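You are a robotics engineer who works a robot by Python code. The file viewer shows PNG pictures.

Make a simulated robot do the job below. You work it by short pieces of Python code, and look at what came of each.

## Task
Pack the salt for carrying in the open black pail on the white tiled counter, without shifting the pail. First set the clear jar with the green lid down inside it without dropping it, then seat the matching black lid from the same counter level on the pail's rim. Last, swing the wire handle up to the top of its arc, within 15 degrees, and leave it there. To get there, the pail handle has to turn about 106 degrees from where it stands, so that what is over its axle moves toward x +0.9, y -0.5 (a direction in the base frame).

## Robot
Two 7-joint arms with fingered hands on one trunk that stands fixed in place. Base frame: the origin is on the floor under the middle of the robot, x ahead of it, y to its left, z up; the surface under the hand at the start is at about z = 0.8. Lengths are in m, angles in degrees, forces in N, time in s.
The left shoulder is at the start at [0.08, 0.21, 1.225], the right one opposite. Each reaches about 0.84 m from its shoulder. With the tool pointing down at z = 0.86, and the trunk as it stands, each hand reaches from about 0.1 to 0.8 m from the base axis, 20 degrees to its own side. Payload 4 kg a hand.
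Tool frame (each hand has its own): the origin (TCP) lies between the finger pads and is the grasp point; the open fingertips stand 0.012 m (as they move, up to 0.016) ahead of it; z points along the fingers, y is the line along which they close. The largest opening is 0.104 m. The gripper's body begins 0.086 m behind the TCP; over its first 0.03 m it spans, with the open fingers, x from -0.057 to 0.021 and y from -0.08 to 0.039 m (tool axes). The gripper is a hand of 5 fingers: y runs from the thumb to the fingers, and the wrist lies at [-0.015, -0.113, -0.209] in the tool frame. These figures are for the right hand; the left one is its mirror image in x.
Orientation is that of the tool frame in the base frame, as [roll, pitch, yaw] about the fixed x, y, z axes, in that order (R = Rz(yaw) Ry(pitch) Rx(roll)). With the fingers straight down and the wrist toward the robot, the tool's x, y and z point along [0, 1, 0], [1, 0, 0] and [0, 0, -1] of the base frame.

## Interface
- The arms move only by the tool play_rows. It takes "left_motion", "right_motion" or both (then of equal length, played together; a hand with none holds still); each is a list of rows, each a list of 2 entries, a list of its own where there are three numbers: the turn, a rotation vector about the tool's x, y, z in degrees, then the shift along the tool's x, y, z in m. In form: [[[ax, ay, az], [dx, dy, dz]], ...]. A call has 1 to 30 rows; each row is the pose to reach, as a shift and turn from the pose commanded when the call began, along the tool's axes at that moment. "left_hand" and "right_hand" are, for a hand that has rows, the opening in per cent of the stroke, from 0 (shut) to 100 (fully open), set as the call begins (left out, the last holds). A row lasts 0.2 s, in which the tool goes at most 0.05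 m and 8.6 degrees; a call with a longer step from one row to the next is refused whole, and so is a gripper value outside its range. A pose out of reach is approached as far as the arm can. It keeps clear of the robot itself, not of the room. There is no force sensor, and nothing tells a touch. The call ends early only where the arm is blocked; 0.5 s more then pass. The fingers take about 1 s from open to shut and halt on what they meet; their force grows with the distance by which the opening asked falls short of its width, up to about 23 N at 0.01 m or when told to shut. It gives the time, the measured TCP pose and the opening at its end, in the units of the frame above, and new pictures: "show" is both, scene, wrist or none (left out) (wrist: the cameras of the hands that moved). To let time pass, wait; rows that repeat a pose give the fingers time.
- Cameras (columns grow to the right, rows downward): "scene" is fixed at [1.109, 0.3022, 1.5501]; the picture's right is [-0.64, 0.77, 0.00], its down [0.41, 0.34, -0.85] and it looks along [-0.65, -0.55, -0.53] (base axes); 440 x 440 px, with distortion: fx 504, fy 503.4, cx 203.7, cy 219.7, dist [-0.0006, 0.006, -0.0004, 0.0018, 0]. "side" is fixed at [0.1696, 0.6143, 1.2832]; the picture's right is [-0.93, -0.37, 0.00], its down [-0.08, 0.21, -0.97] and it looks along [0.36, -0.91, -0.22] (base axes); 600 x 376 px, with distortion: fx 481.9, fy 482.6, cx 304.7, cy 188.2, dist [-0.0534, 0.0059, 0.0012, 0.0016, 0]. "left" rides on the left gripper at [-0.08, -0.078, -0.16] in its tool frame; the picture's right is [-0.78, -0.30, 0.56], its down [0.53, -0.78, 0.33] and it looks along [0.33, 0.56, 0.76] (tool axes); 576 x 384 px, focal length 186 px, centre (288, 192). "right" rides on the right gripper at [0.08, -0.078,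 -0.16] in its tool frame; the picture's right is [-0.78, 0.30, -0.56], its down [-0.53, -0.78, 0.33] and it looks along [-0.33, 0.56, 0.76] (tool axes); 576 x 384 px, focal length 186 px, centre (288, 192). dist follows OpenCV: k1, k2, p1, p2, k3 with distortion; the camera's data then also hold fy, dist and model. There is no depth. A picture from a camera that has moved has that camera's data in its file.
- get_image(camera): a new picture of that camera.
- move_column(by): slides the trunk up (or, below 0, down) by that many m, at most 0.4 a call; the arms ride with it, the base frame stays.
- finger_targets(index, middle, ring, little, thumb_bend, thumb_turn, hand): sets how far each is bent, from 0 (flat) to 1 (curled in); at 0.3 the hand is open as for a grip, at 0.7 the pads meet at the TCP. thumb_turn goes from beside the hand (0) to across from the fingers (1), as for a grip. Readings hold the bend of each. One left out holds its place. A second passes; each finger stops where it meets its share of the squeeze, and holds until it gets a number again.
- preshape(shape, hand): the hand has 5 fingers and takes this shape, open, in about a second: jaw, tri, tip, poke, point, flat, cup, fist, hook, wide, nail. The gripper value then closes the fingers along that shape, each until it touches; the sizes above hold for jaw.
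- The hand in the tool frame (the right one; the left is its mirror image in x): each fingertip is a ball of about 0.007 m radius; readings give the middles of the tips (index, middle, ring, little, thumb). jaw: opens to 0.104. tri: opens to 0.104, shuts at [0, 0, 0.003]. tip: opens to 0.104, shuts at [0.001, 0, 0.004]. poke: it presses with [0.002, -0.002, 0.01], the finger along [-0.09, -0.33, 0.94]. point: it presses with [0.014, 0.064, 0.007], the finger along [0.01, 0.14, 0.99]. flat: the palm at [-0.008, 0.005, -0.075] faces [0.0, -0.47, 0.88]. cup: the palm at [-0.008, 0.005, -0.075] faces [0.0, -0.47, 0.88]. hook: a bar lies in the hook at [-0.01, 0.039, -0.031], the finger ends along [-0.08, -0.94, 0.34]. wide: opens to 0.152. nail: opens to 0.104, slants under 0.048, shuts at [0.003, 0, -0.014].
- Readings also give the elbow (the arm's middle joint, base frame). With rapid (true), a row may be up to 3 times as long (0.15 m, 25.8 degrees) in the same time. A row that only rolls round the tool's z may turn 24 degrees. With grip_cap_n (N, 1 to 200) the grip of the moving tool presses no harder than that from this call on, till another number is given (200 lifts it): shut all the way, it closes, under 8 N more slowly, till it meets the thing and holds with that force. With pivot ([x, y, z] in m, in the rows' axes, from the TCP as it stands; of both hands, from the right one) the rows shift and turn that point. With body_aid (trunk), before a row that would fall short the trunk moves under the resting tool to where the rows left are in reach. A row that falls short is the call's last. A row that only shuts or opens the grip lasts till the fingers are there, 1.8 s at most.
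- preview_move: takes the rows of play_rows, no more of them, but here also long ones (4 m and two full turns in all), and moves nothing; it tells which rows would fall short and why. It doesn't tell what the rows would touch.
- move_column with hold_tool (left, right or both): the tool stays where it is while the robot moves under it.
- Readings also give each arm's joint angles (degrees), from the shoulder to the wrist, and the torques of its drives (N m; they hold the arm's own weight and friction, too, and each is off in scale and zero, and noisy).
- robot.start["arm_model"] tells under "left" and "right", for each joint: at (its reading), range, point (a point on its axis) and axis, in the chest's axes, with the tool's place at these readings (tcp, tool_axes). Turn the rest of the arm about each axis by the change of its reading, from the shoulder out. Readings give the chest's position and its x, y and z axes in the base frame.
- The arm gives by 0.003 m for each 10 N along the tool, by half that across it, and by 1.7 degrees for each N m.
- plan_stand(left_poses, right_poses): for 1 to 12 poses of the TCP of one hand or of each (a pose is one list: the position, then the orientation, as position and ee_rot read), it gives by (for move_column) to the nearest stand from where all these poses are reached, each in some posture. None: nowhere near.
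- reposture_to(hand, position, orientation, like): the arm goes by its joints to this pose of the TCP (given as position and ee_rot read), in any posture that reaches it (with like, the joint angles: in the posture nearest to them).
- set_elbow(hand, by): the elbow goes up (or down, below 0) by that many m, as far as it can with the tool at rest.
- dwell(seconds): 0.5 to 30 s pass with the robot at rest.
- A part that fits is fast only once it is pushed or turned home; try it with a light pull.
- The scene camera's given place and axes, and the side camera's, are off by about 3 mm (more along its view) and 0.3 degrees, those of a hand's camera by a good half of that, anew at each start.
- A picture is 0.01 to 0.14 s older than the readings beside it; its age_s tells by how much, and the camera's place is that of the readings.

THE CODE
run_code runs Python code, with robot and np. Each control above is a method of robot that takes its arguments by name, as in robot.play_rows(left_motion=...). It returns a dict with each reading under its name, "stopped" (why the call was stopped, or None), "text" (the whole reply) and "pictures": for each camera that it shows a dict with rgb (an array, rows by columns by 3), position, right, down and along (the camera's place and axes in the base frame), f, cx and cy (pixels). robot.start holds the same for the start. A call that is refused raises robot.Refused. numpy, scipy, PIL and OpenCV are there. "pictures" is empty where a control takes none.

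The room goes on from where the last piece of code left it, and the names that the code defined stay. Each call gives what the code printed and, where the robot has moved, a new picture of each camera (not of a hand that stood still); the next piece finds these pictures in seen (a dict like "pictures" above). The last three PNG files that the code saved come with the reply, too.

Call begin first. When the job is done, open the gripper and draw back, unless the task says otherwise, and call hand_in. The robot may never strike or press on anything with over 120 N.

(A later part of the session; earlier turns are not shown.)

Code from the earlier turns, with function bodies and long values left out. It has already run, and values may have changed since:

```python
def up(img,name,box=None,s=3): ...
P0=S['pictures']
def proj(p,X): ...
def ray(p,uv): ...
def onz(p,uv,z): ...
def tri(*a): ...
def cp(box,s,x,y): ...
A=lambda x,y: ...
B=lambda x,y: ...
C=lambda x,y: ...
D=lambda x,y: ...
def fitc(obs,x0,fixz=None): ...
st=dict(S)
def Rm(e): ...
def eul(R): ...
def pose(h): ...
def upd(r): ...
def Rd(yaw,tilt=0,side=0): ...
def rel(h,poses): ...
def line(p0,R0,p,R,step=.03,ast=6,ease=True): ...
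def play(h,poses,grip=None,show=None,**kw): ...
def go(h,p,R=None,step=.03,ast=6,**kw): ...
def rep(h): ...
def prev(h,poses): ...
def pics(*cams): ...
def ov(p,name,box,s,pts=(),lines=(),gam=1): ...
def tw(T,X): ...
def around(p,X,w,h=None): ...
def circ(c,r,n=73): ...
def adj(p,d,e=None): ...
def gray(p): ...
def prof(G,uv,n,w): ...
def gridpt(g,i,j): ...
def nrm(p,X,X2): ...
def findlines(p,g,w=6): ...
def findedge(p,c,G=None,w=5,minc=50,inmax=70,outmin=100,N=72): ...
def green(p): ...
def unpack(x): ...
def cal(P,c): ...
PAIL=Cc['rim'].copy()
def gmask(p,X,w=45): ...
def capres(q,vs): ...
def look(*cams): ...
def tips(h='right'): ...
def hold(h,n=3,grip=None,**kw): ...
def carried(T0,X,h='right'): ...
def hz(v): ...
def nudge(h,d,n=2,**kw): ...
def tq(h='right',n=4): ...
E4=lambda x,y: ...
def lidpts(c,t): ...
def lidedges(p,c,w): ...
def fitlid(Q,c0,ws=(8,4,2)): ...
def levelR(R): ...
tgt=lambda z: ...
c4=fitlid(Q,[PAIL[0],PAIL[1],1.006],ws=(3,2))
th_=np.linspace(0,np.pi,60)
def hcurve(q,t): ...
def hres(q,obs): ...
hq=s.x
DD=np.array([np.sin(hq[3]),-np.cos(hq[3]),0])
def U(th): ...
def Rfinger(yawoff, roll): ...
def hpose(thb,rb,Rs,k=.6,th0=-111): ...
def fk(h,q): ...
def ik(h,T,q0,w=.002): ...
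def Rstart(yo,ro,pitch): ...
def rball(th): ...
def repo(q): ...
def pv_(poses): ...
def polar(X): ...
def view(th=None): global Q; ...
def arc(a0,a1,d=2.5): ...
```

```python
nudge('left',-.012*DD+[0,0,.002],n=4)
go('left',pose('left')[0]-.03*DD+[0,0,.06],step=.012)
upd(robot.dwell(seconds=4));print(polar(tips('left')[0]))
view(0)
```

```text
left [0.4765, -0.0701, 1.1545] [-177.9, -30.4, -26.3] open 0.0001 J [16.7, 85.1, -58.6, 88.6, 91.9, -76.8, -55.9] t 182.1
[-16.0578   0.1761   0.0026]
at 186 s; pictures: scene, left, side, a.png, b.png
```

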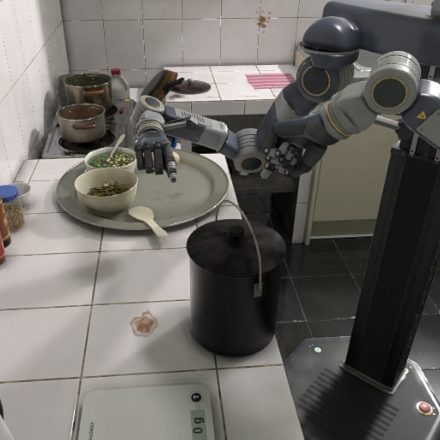

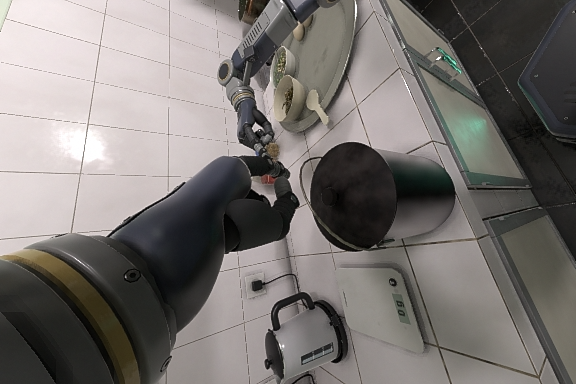

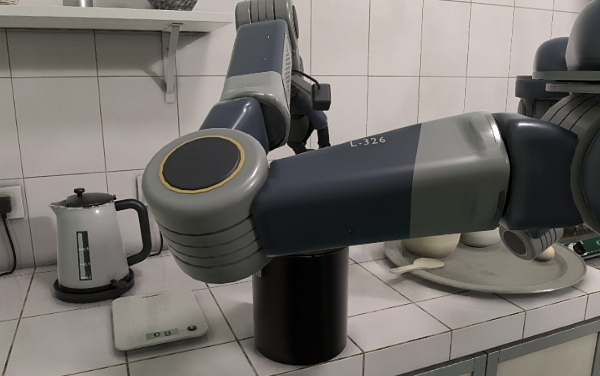

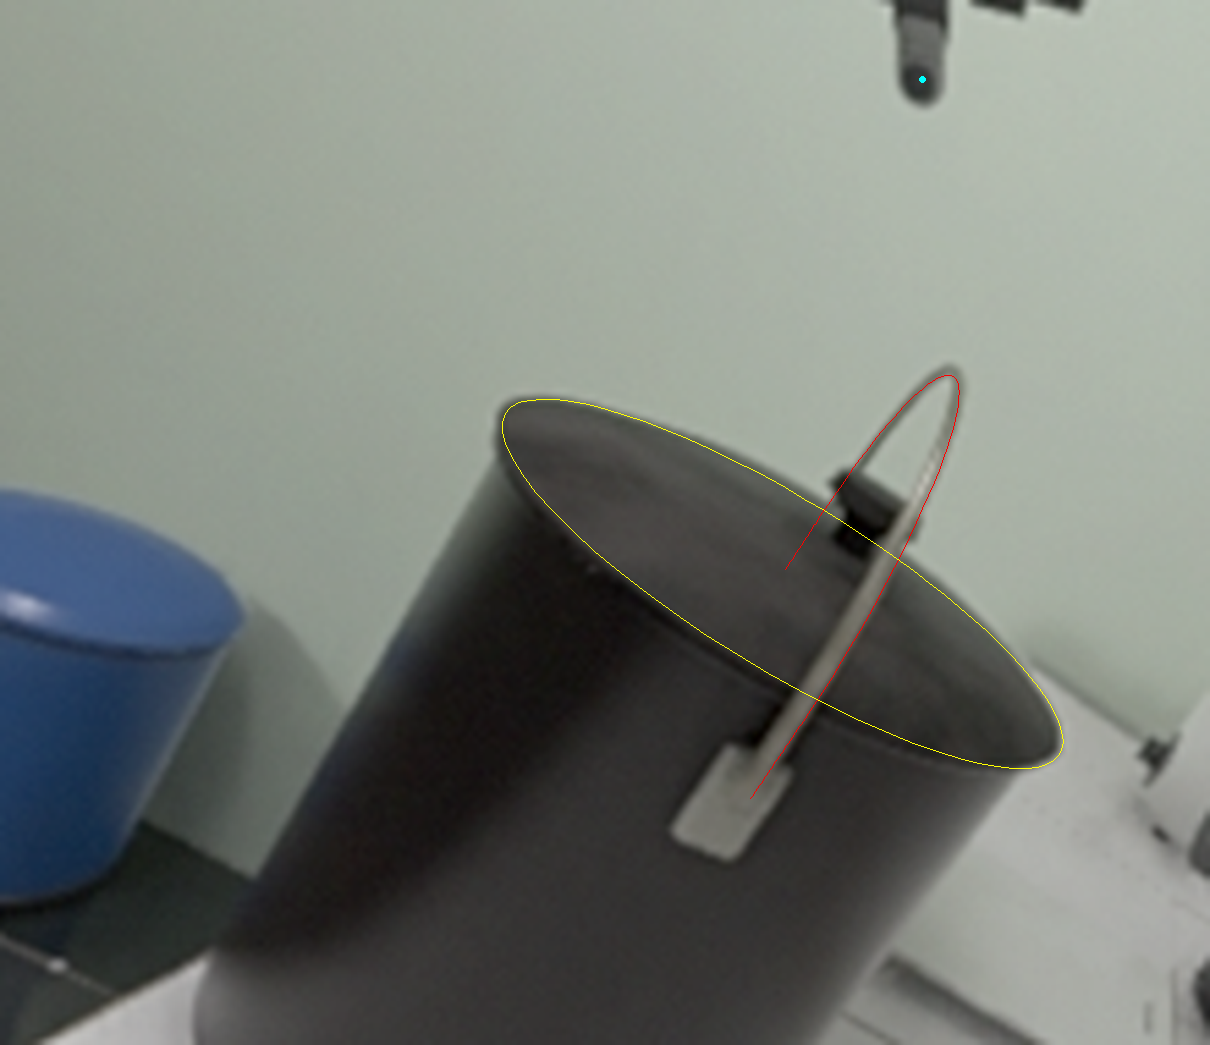

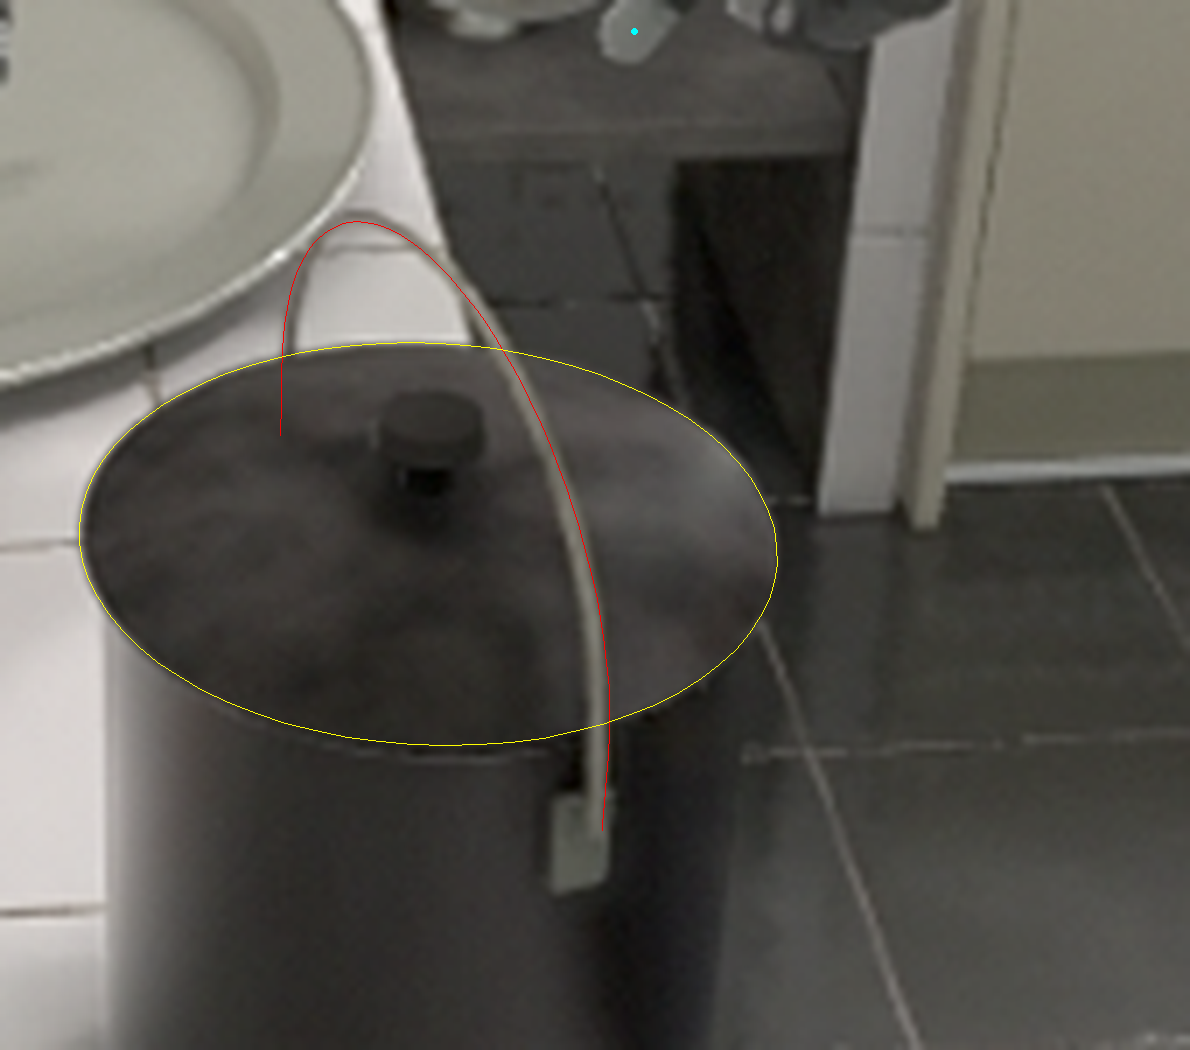

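```python
print(pv_([([.50,.02,1.24],pose('left')[1]),([.58,.07,1.30],Rd(80))]))
go('left',[.50,.02,1.24],step=.025)
go('left',[.58,.07,1.30],Rd(80),step=.02,ast=5)
go('right',[.42,-.45,1.18],Rd(100,-10),step=.02,ast=4);print(st['right_elbow'],st['left_elbow'])
upd(robot.preshape(shape='jaw',hand='left'));upd(robot.preshape(shape='jaw',hand='right'))
hold('left',3,100);hold('right',3,100,grip_cap_n=200)
upd(robot.dwell(seconds=5))
Q=look('scene','side','right','left')
cE=fitlid({k:Q[k] for k in('scene','side','right')},c4[:3],ws=(3,2));print('pail',PAIL)
h=hq.copy();h[4]=0
ov(Q['side'],'a.png',(220,160,390,376),5,lines=[(hcurve(h,th_),'red')],gam=.7)
a=np.asarray(P0['scene']['rgb']).astype(int);b=np.asarray(Q['scene']['rgb']).astype(int)
up(np.hstack([a,b,np.clip(abs(a-b)*3,0,255)]),'b.png',None,1.4)
a=np.asarray(P0['side']['rgb']).astype(int);b=np.asarray(Q['side']['rgb']).astype(int)
up(np.clip(abs(a-b)*3,0,255),'c.png',None,2)
```

```text
every row is in reach
left [0.4983, 0.0182, 1.2385] [-177.9, -30.2, -26.4] open 0.0001 J [24.8, 93.2, -47.7, 80.3, 103.2, -90.1, -64.2] t 188.0
left [0.5805, 0.0701, 1.3014] [179.6, 0.0, 80.2] open 0.0001 J [17.3, 111.8, -56.4, 62.8, 71.3, -99.1, 33.8] t 193.3
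right [0.4196, -0.4495, 1.1816] [170.0, -0.1, 100.2] open 0.0959 J [88.4, 77.0, -42.4, 96.8, 87.4, -91.4, -8.6] t 196.8
[0.0755, -0.4985, 1.1442] [0.3477, 0.3127, 1.3223]
left [0.5806, 0.0702, 1.301] [179.7, 0.0, 80.2] open 0.1011 J [17.4, 111.5, -56.5, 63.0, 71.3, -99.0, 33.9] t 199.4
right [0.4194, -0.4495, 1.1816] [170.0, -0.1, 100.2] open 0.104 J [88.5, 76.9, -42.4, 96.8, 87.5, -91.4, -8.6] t 200.1
lid [ 0.4823 -0.1471  1.0066] tilt [-0.1585 -0.0656] {'scene': 36, 'side': 27, 'right': 51} med 0.14
pail [ 0.481  -0.146   1.0016  0.0904]
at 205 s; pictures: scene, right, left, side, a.png, b.png, c.png
```

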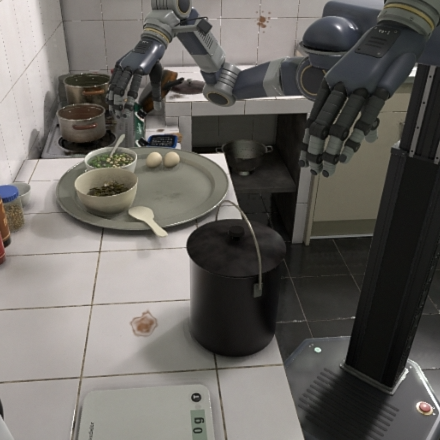

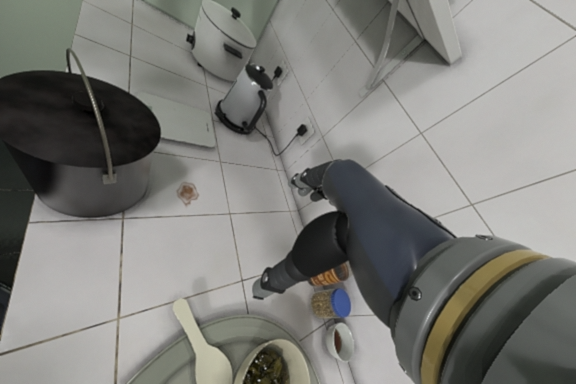

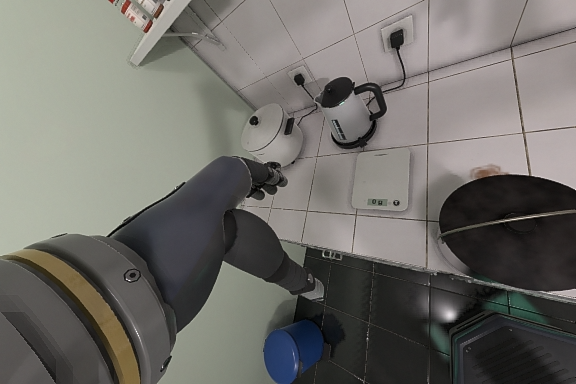

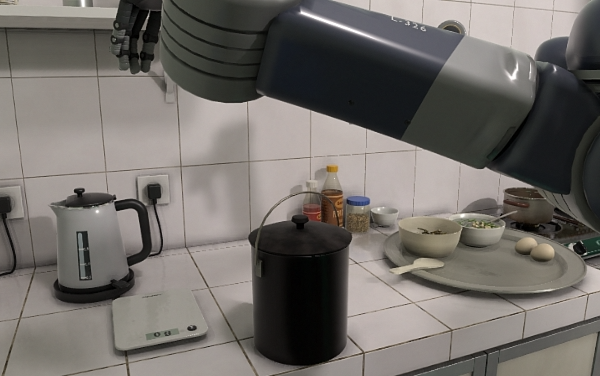

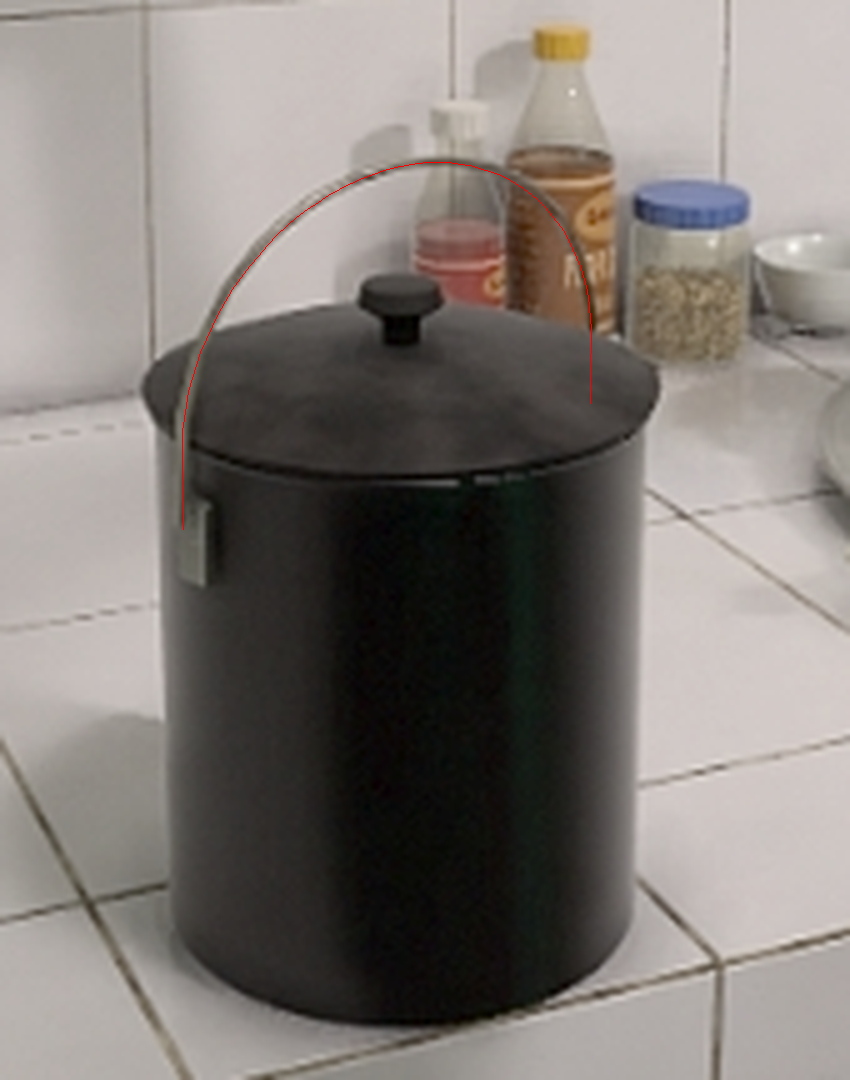

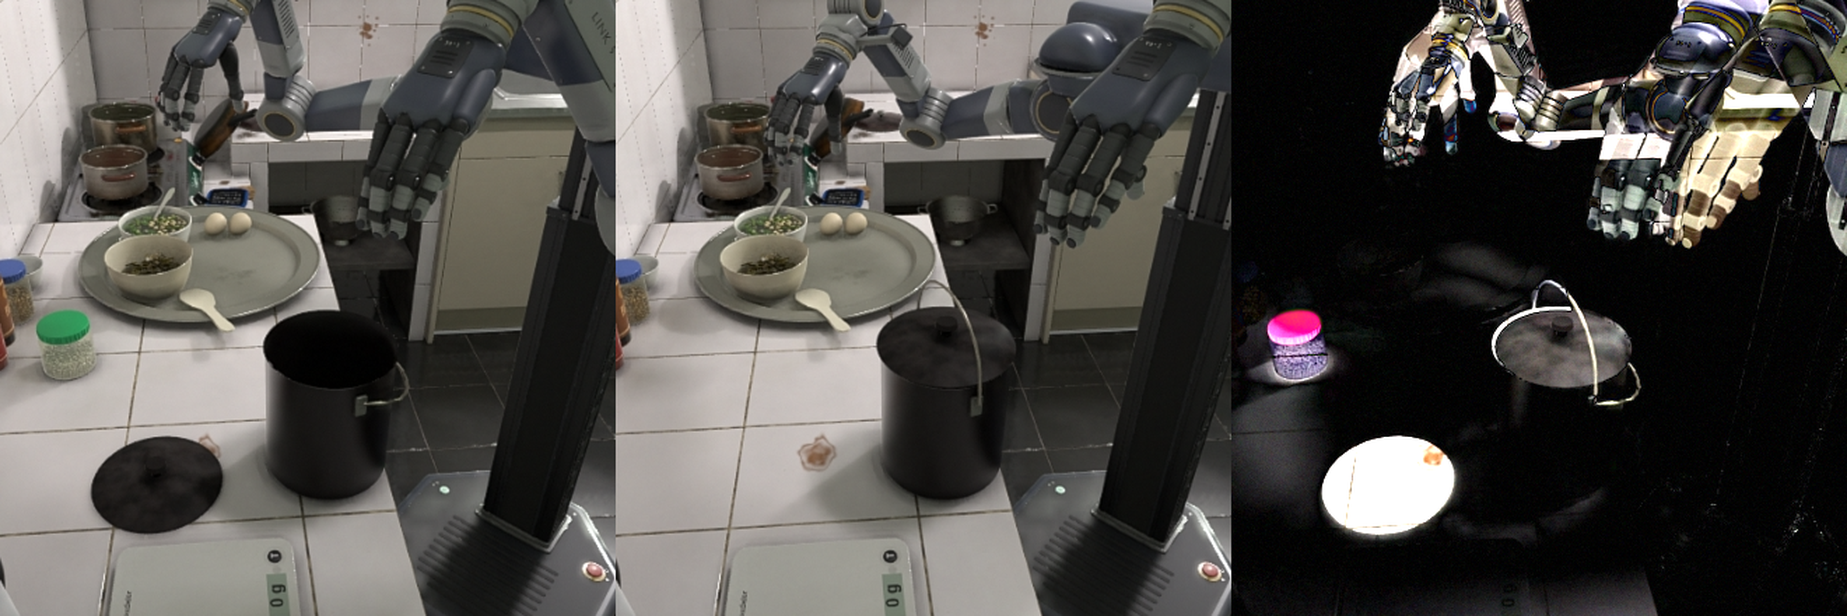

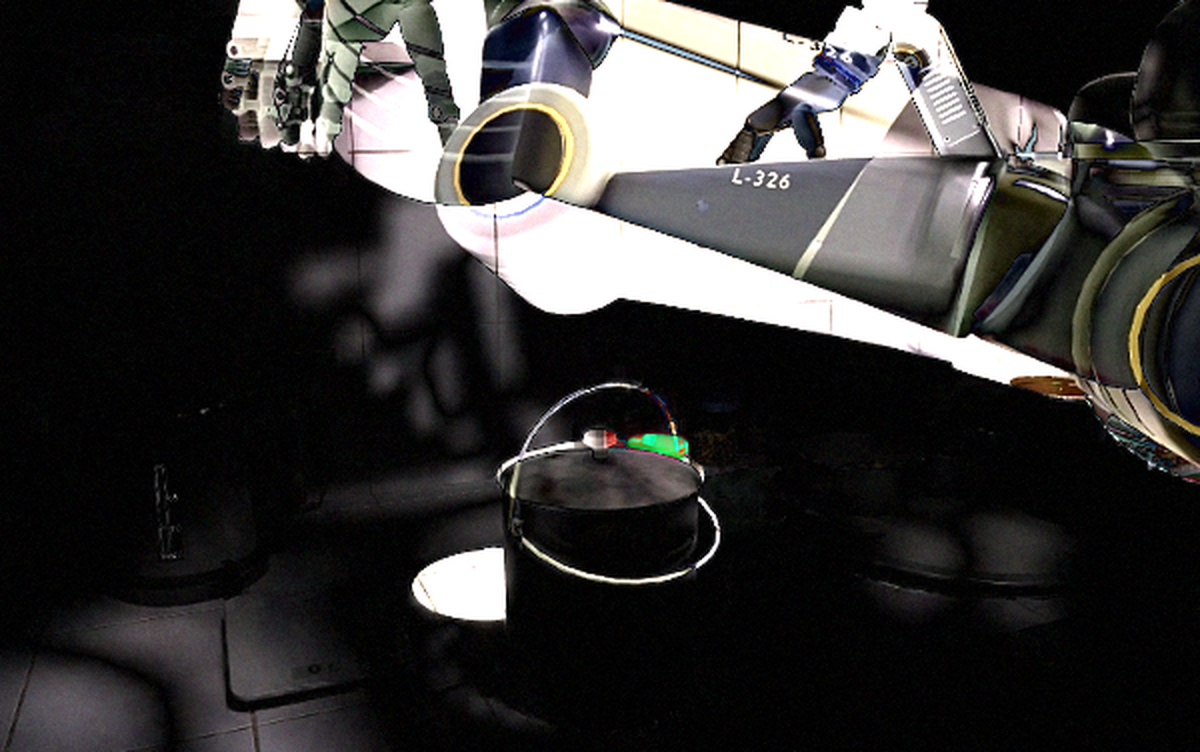

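Request:
hand_in()

```text
Handed in.
```

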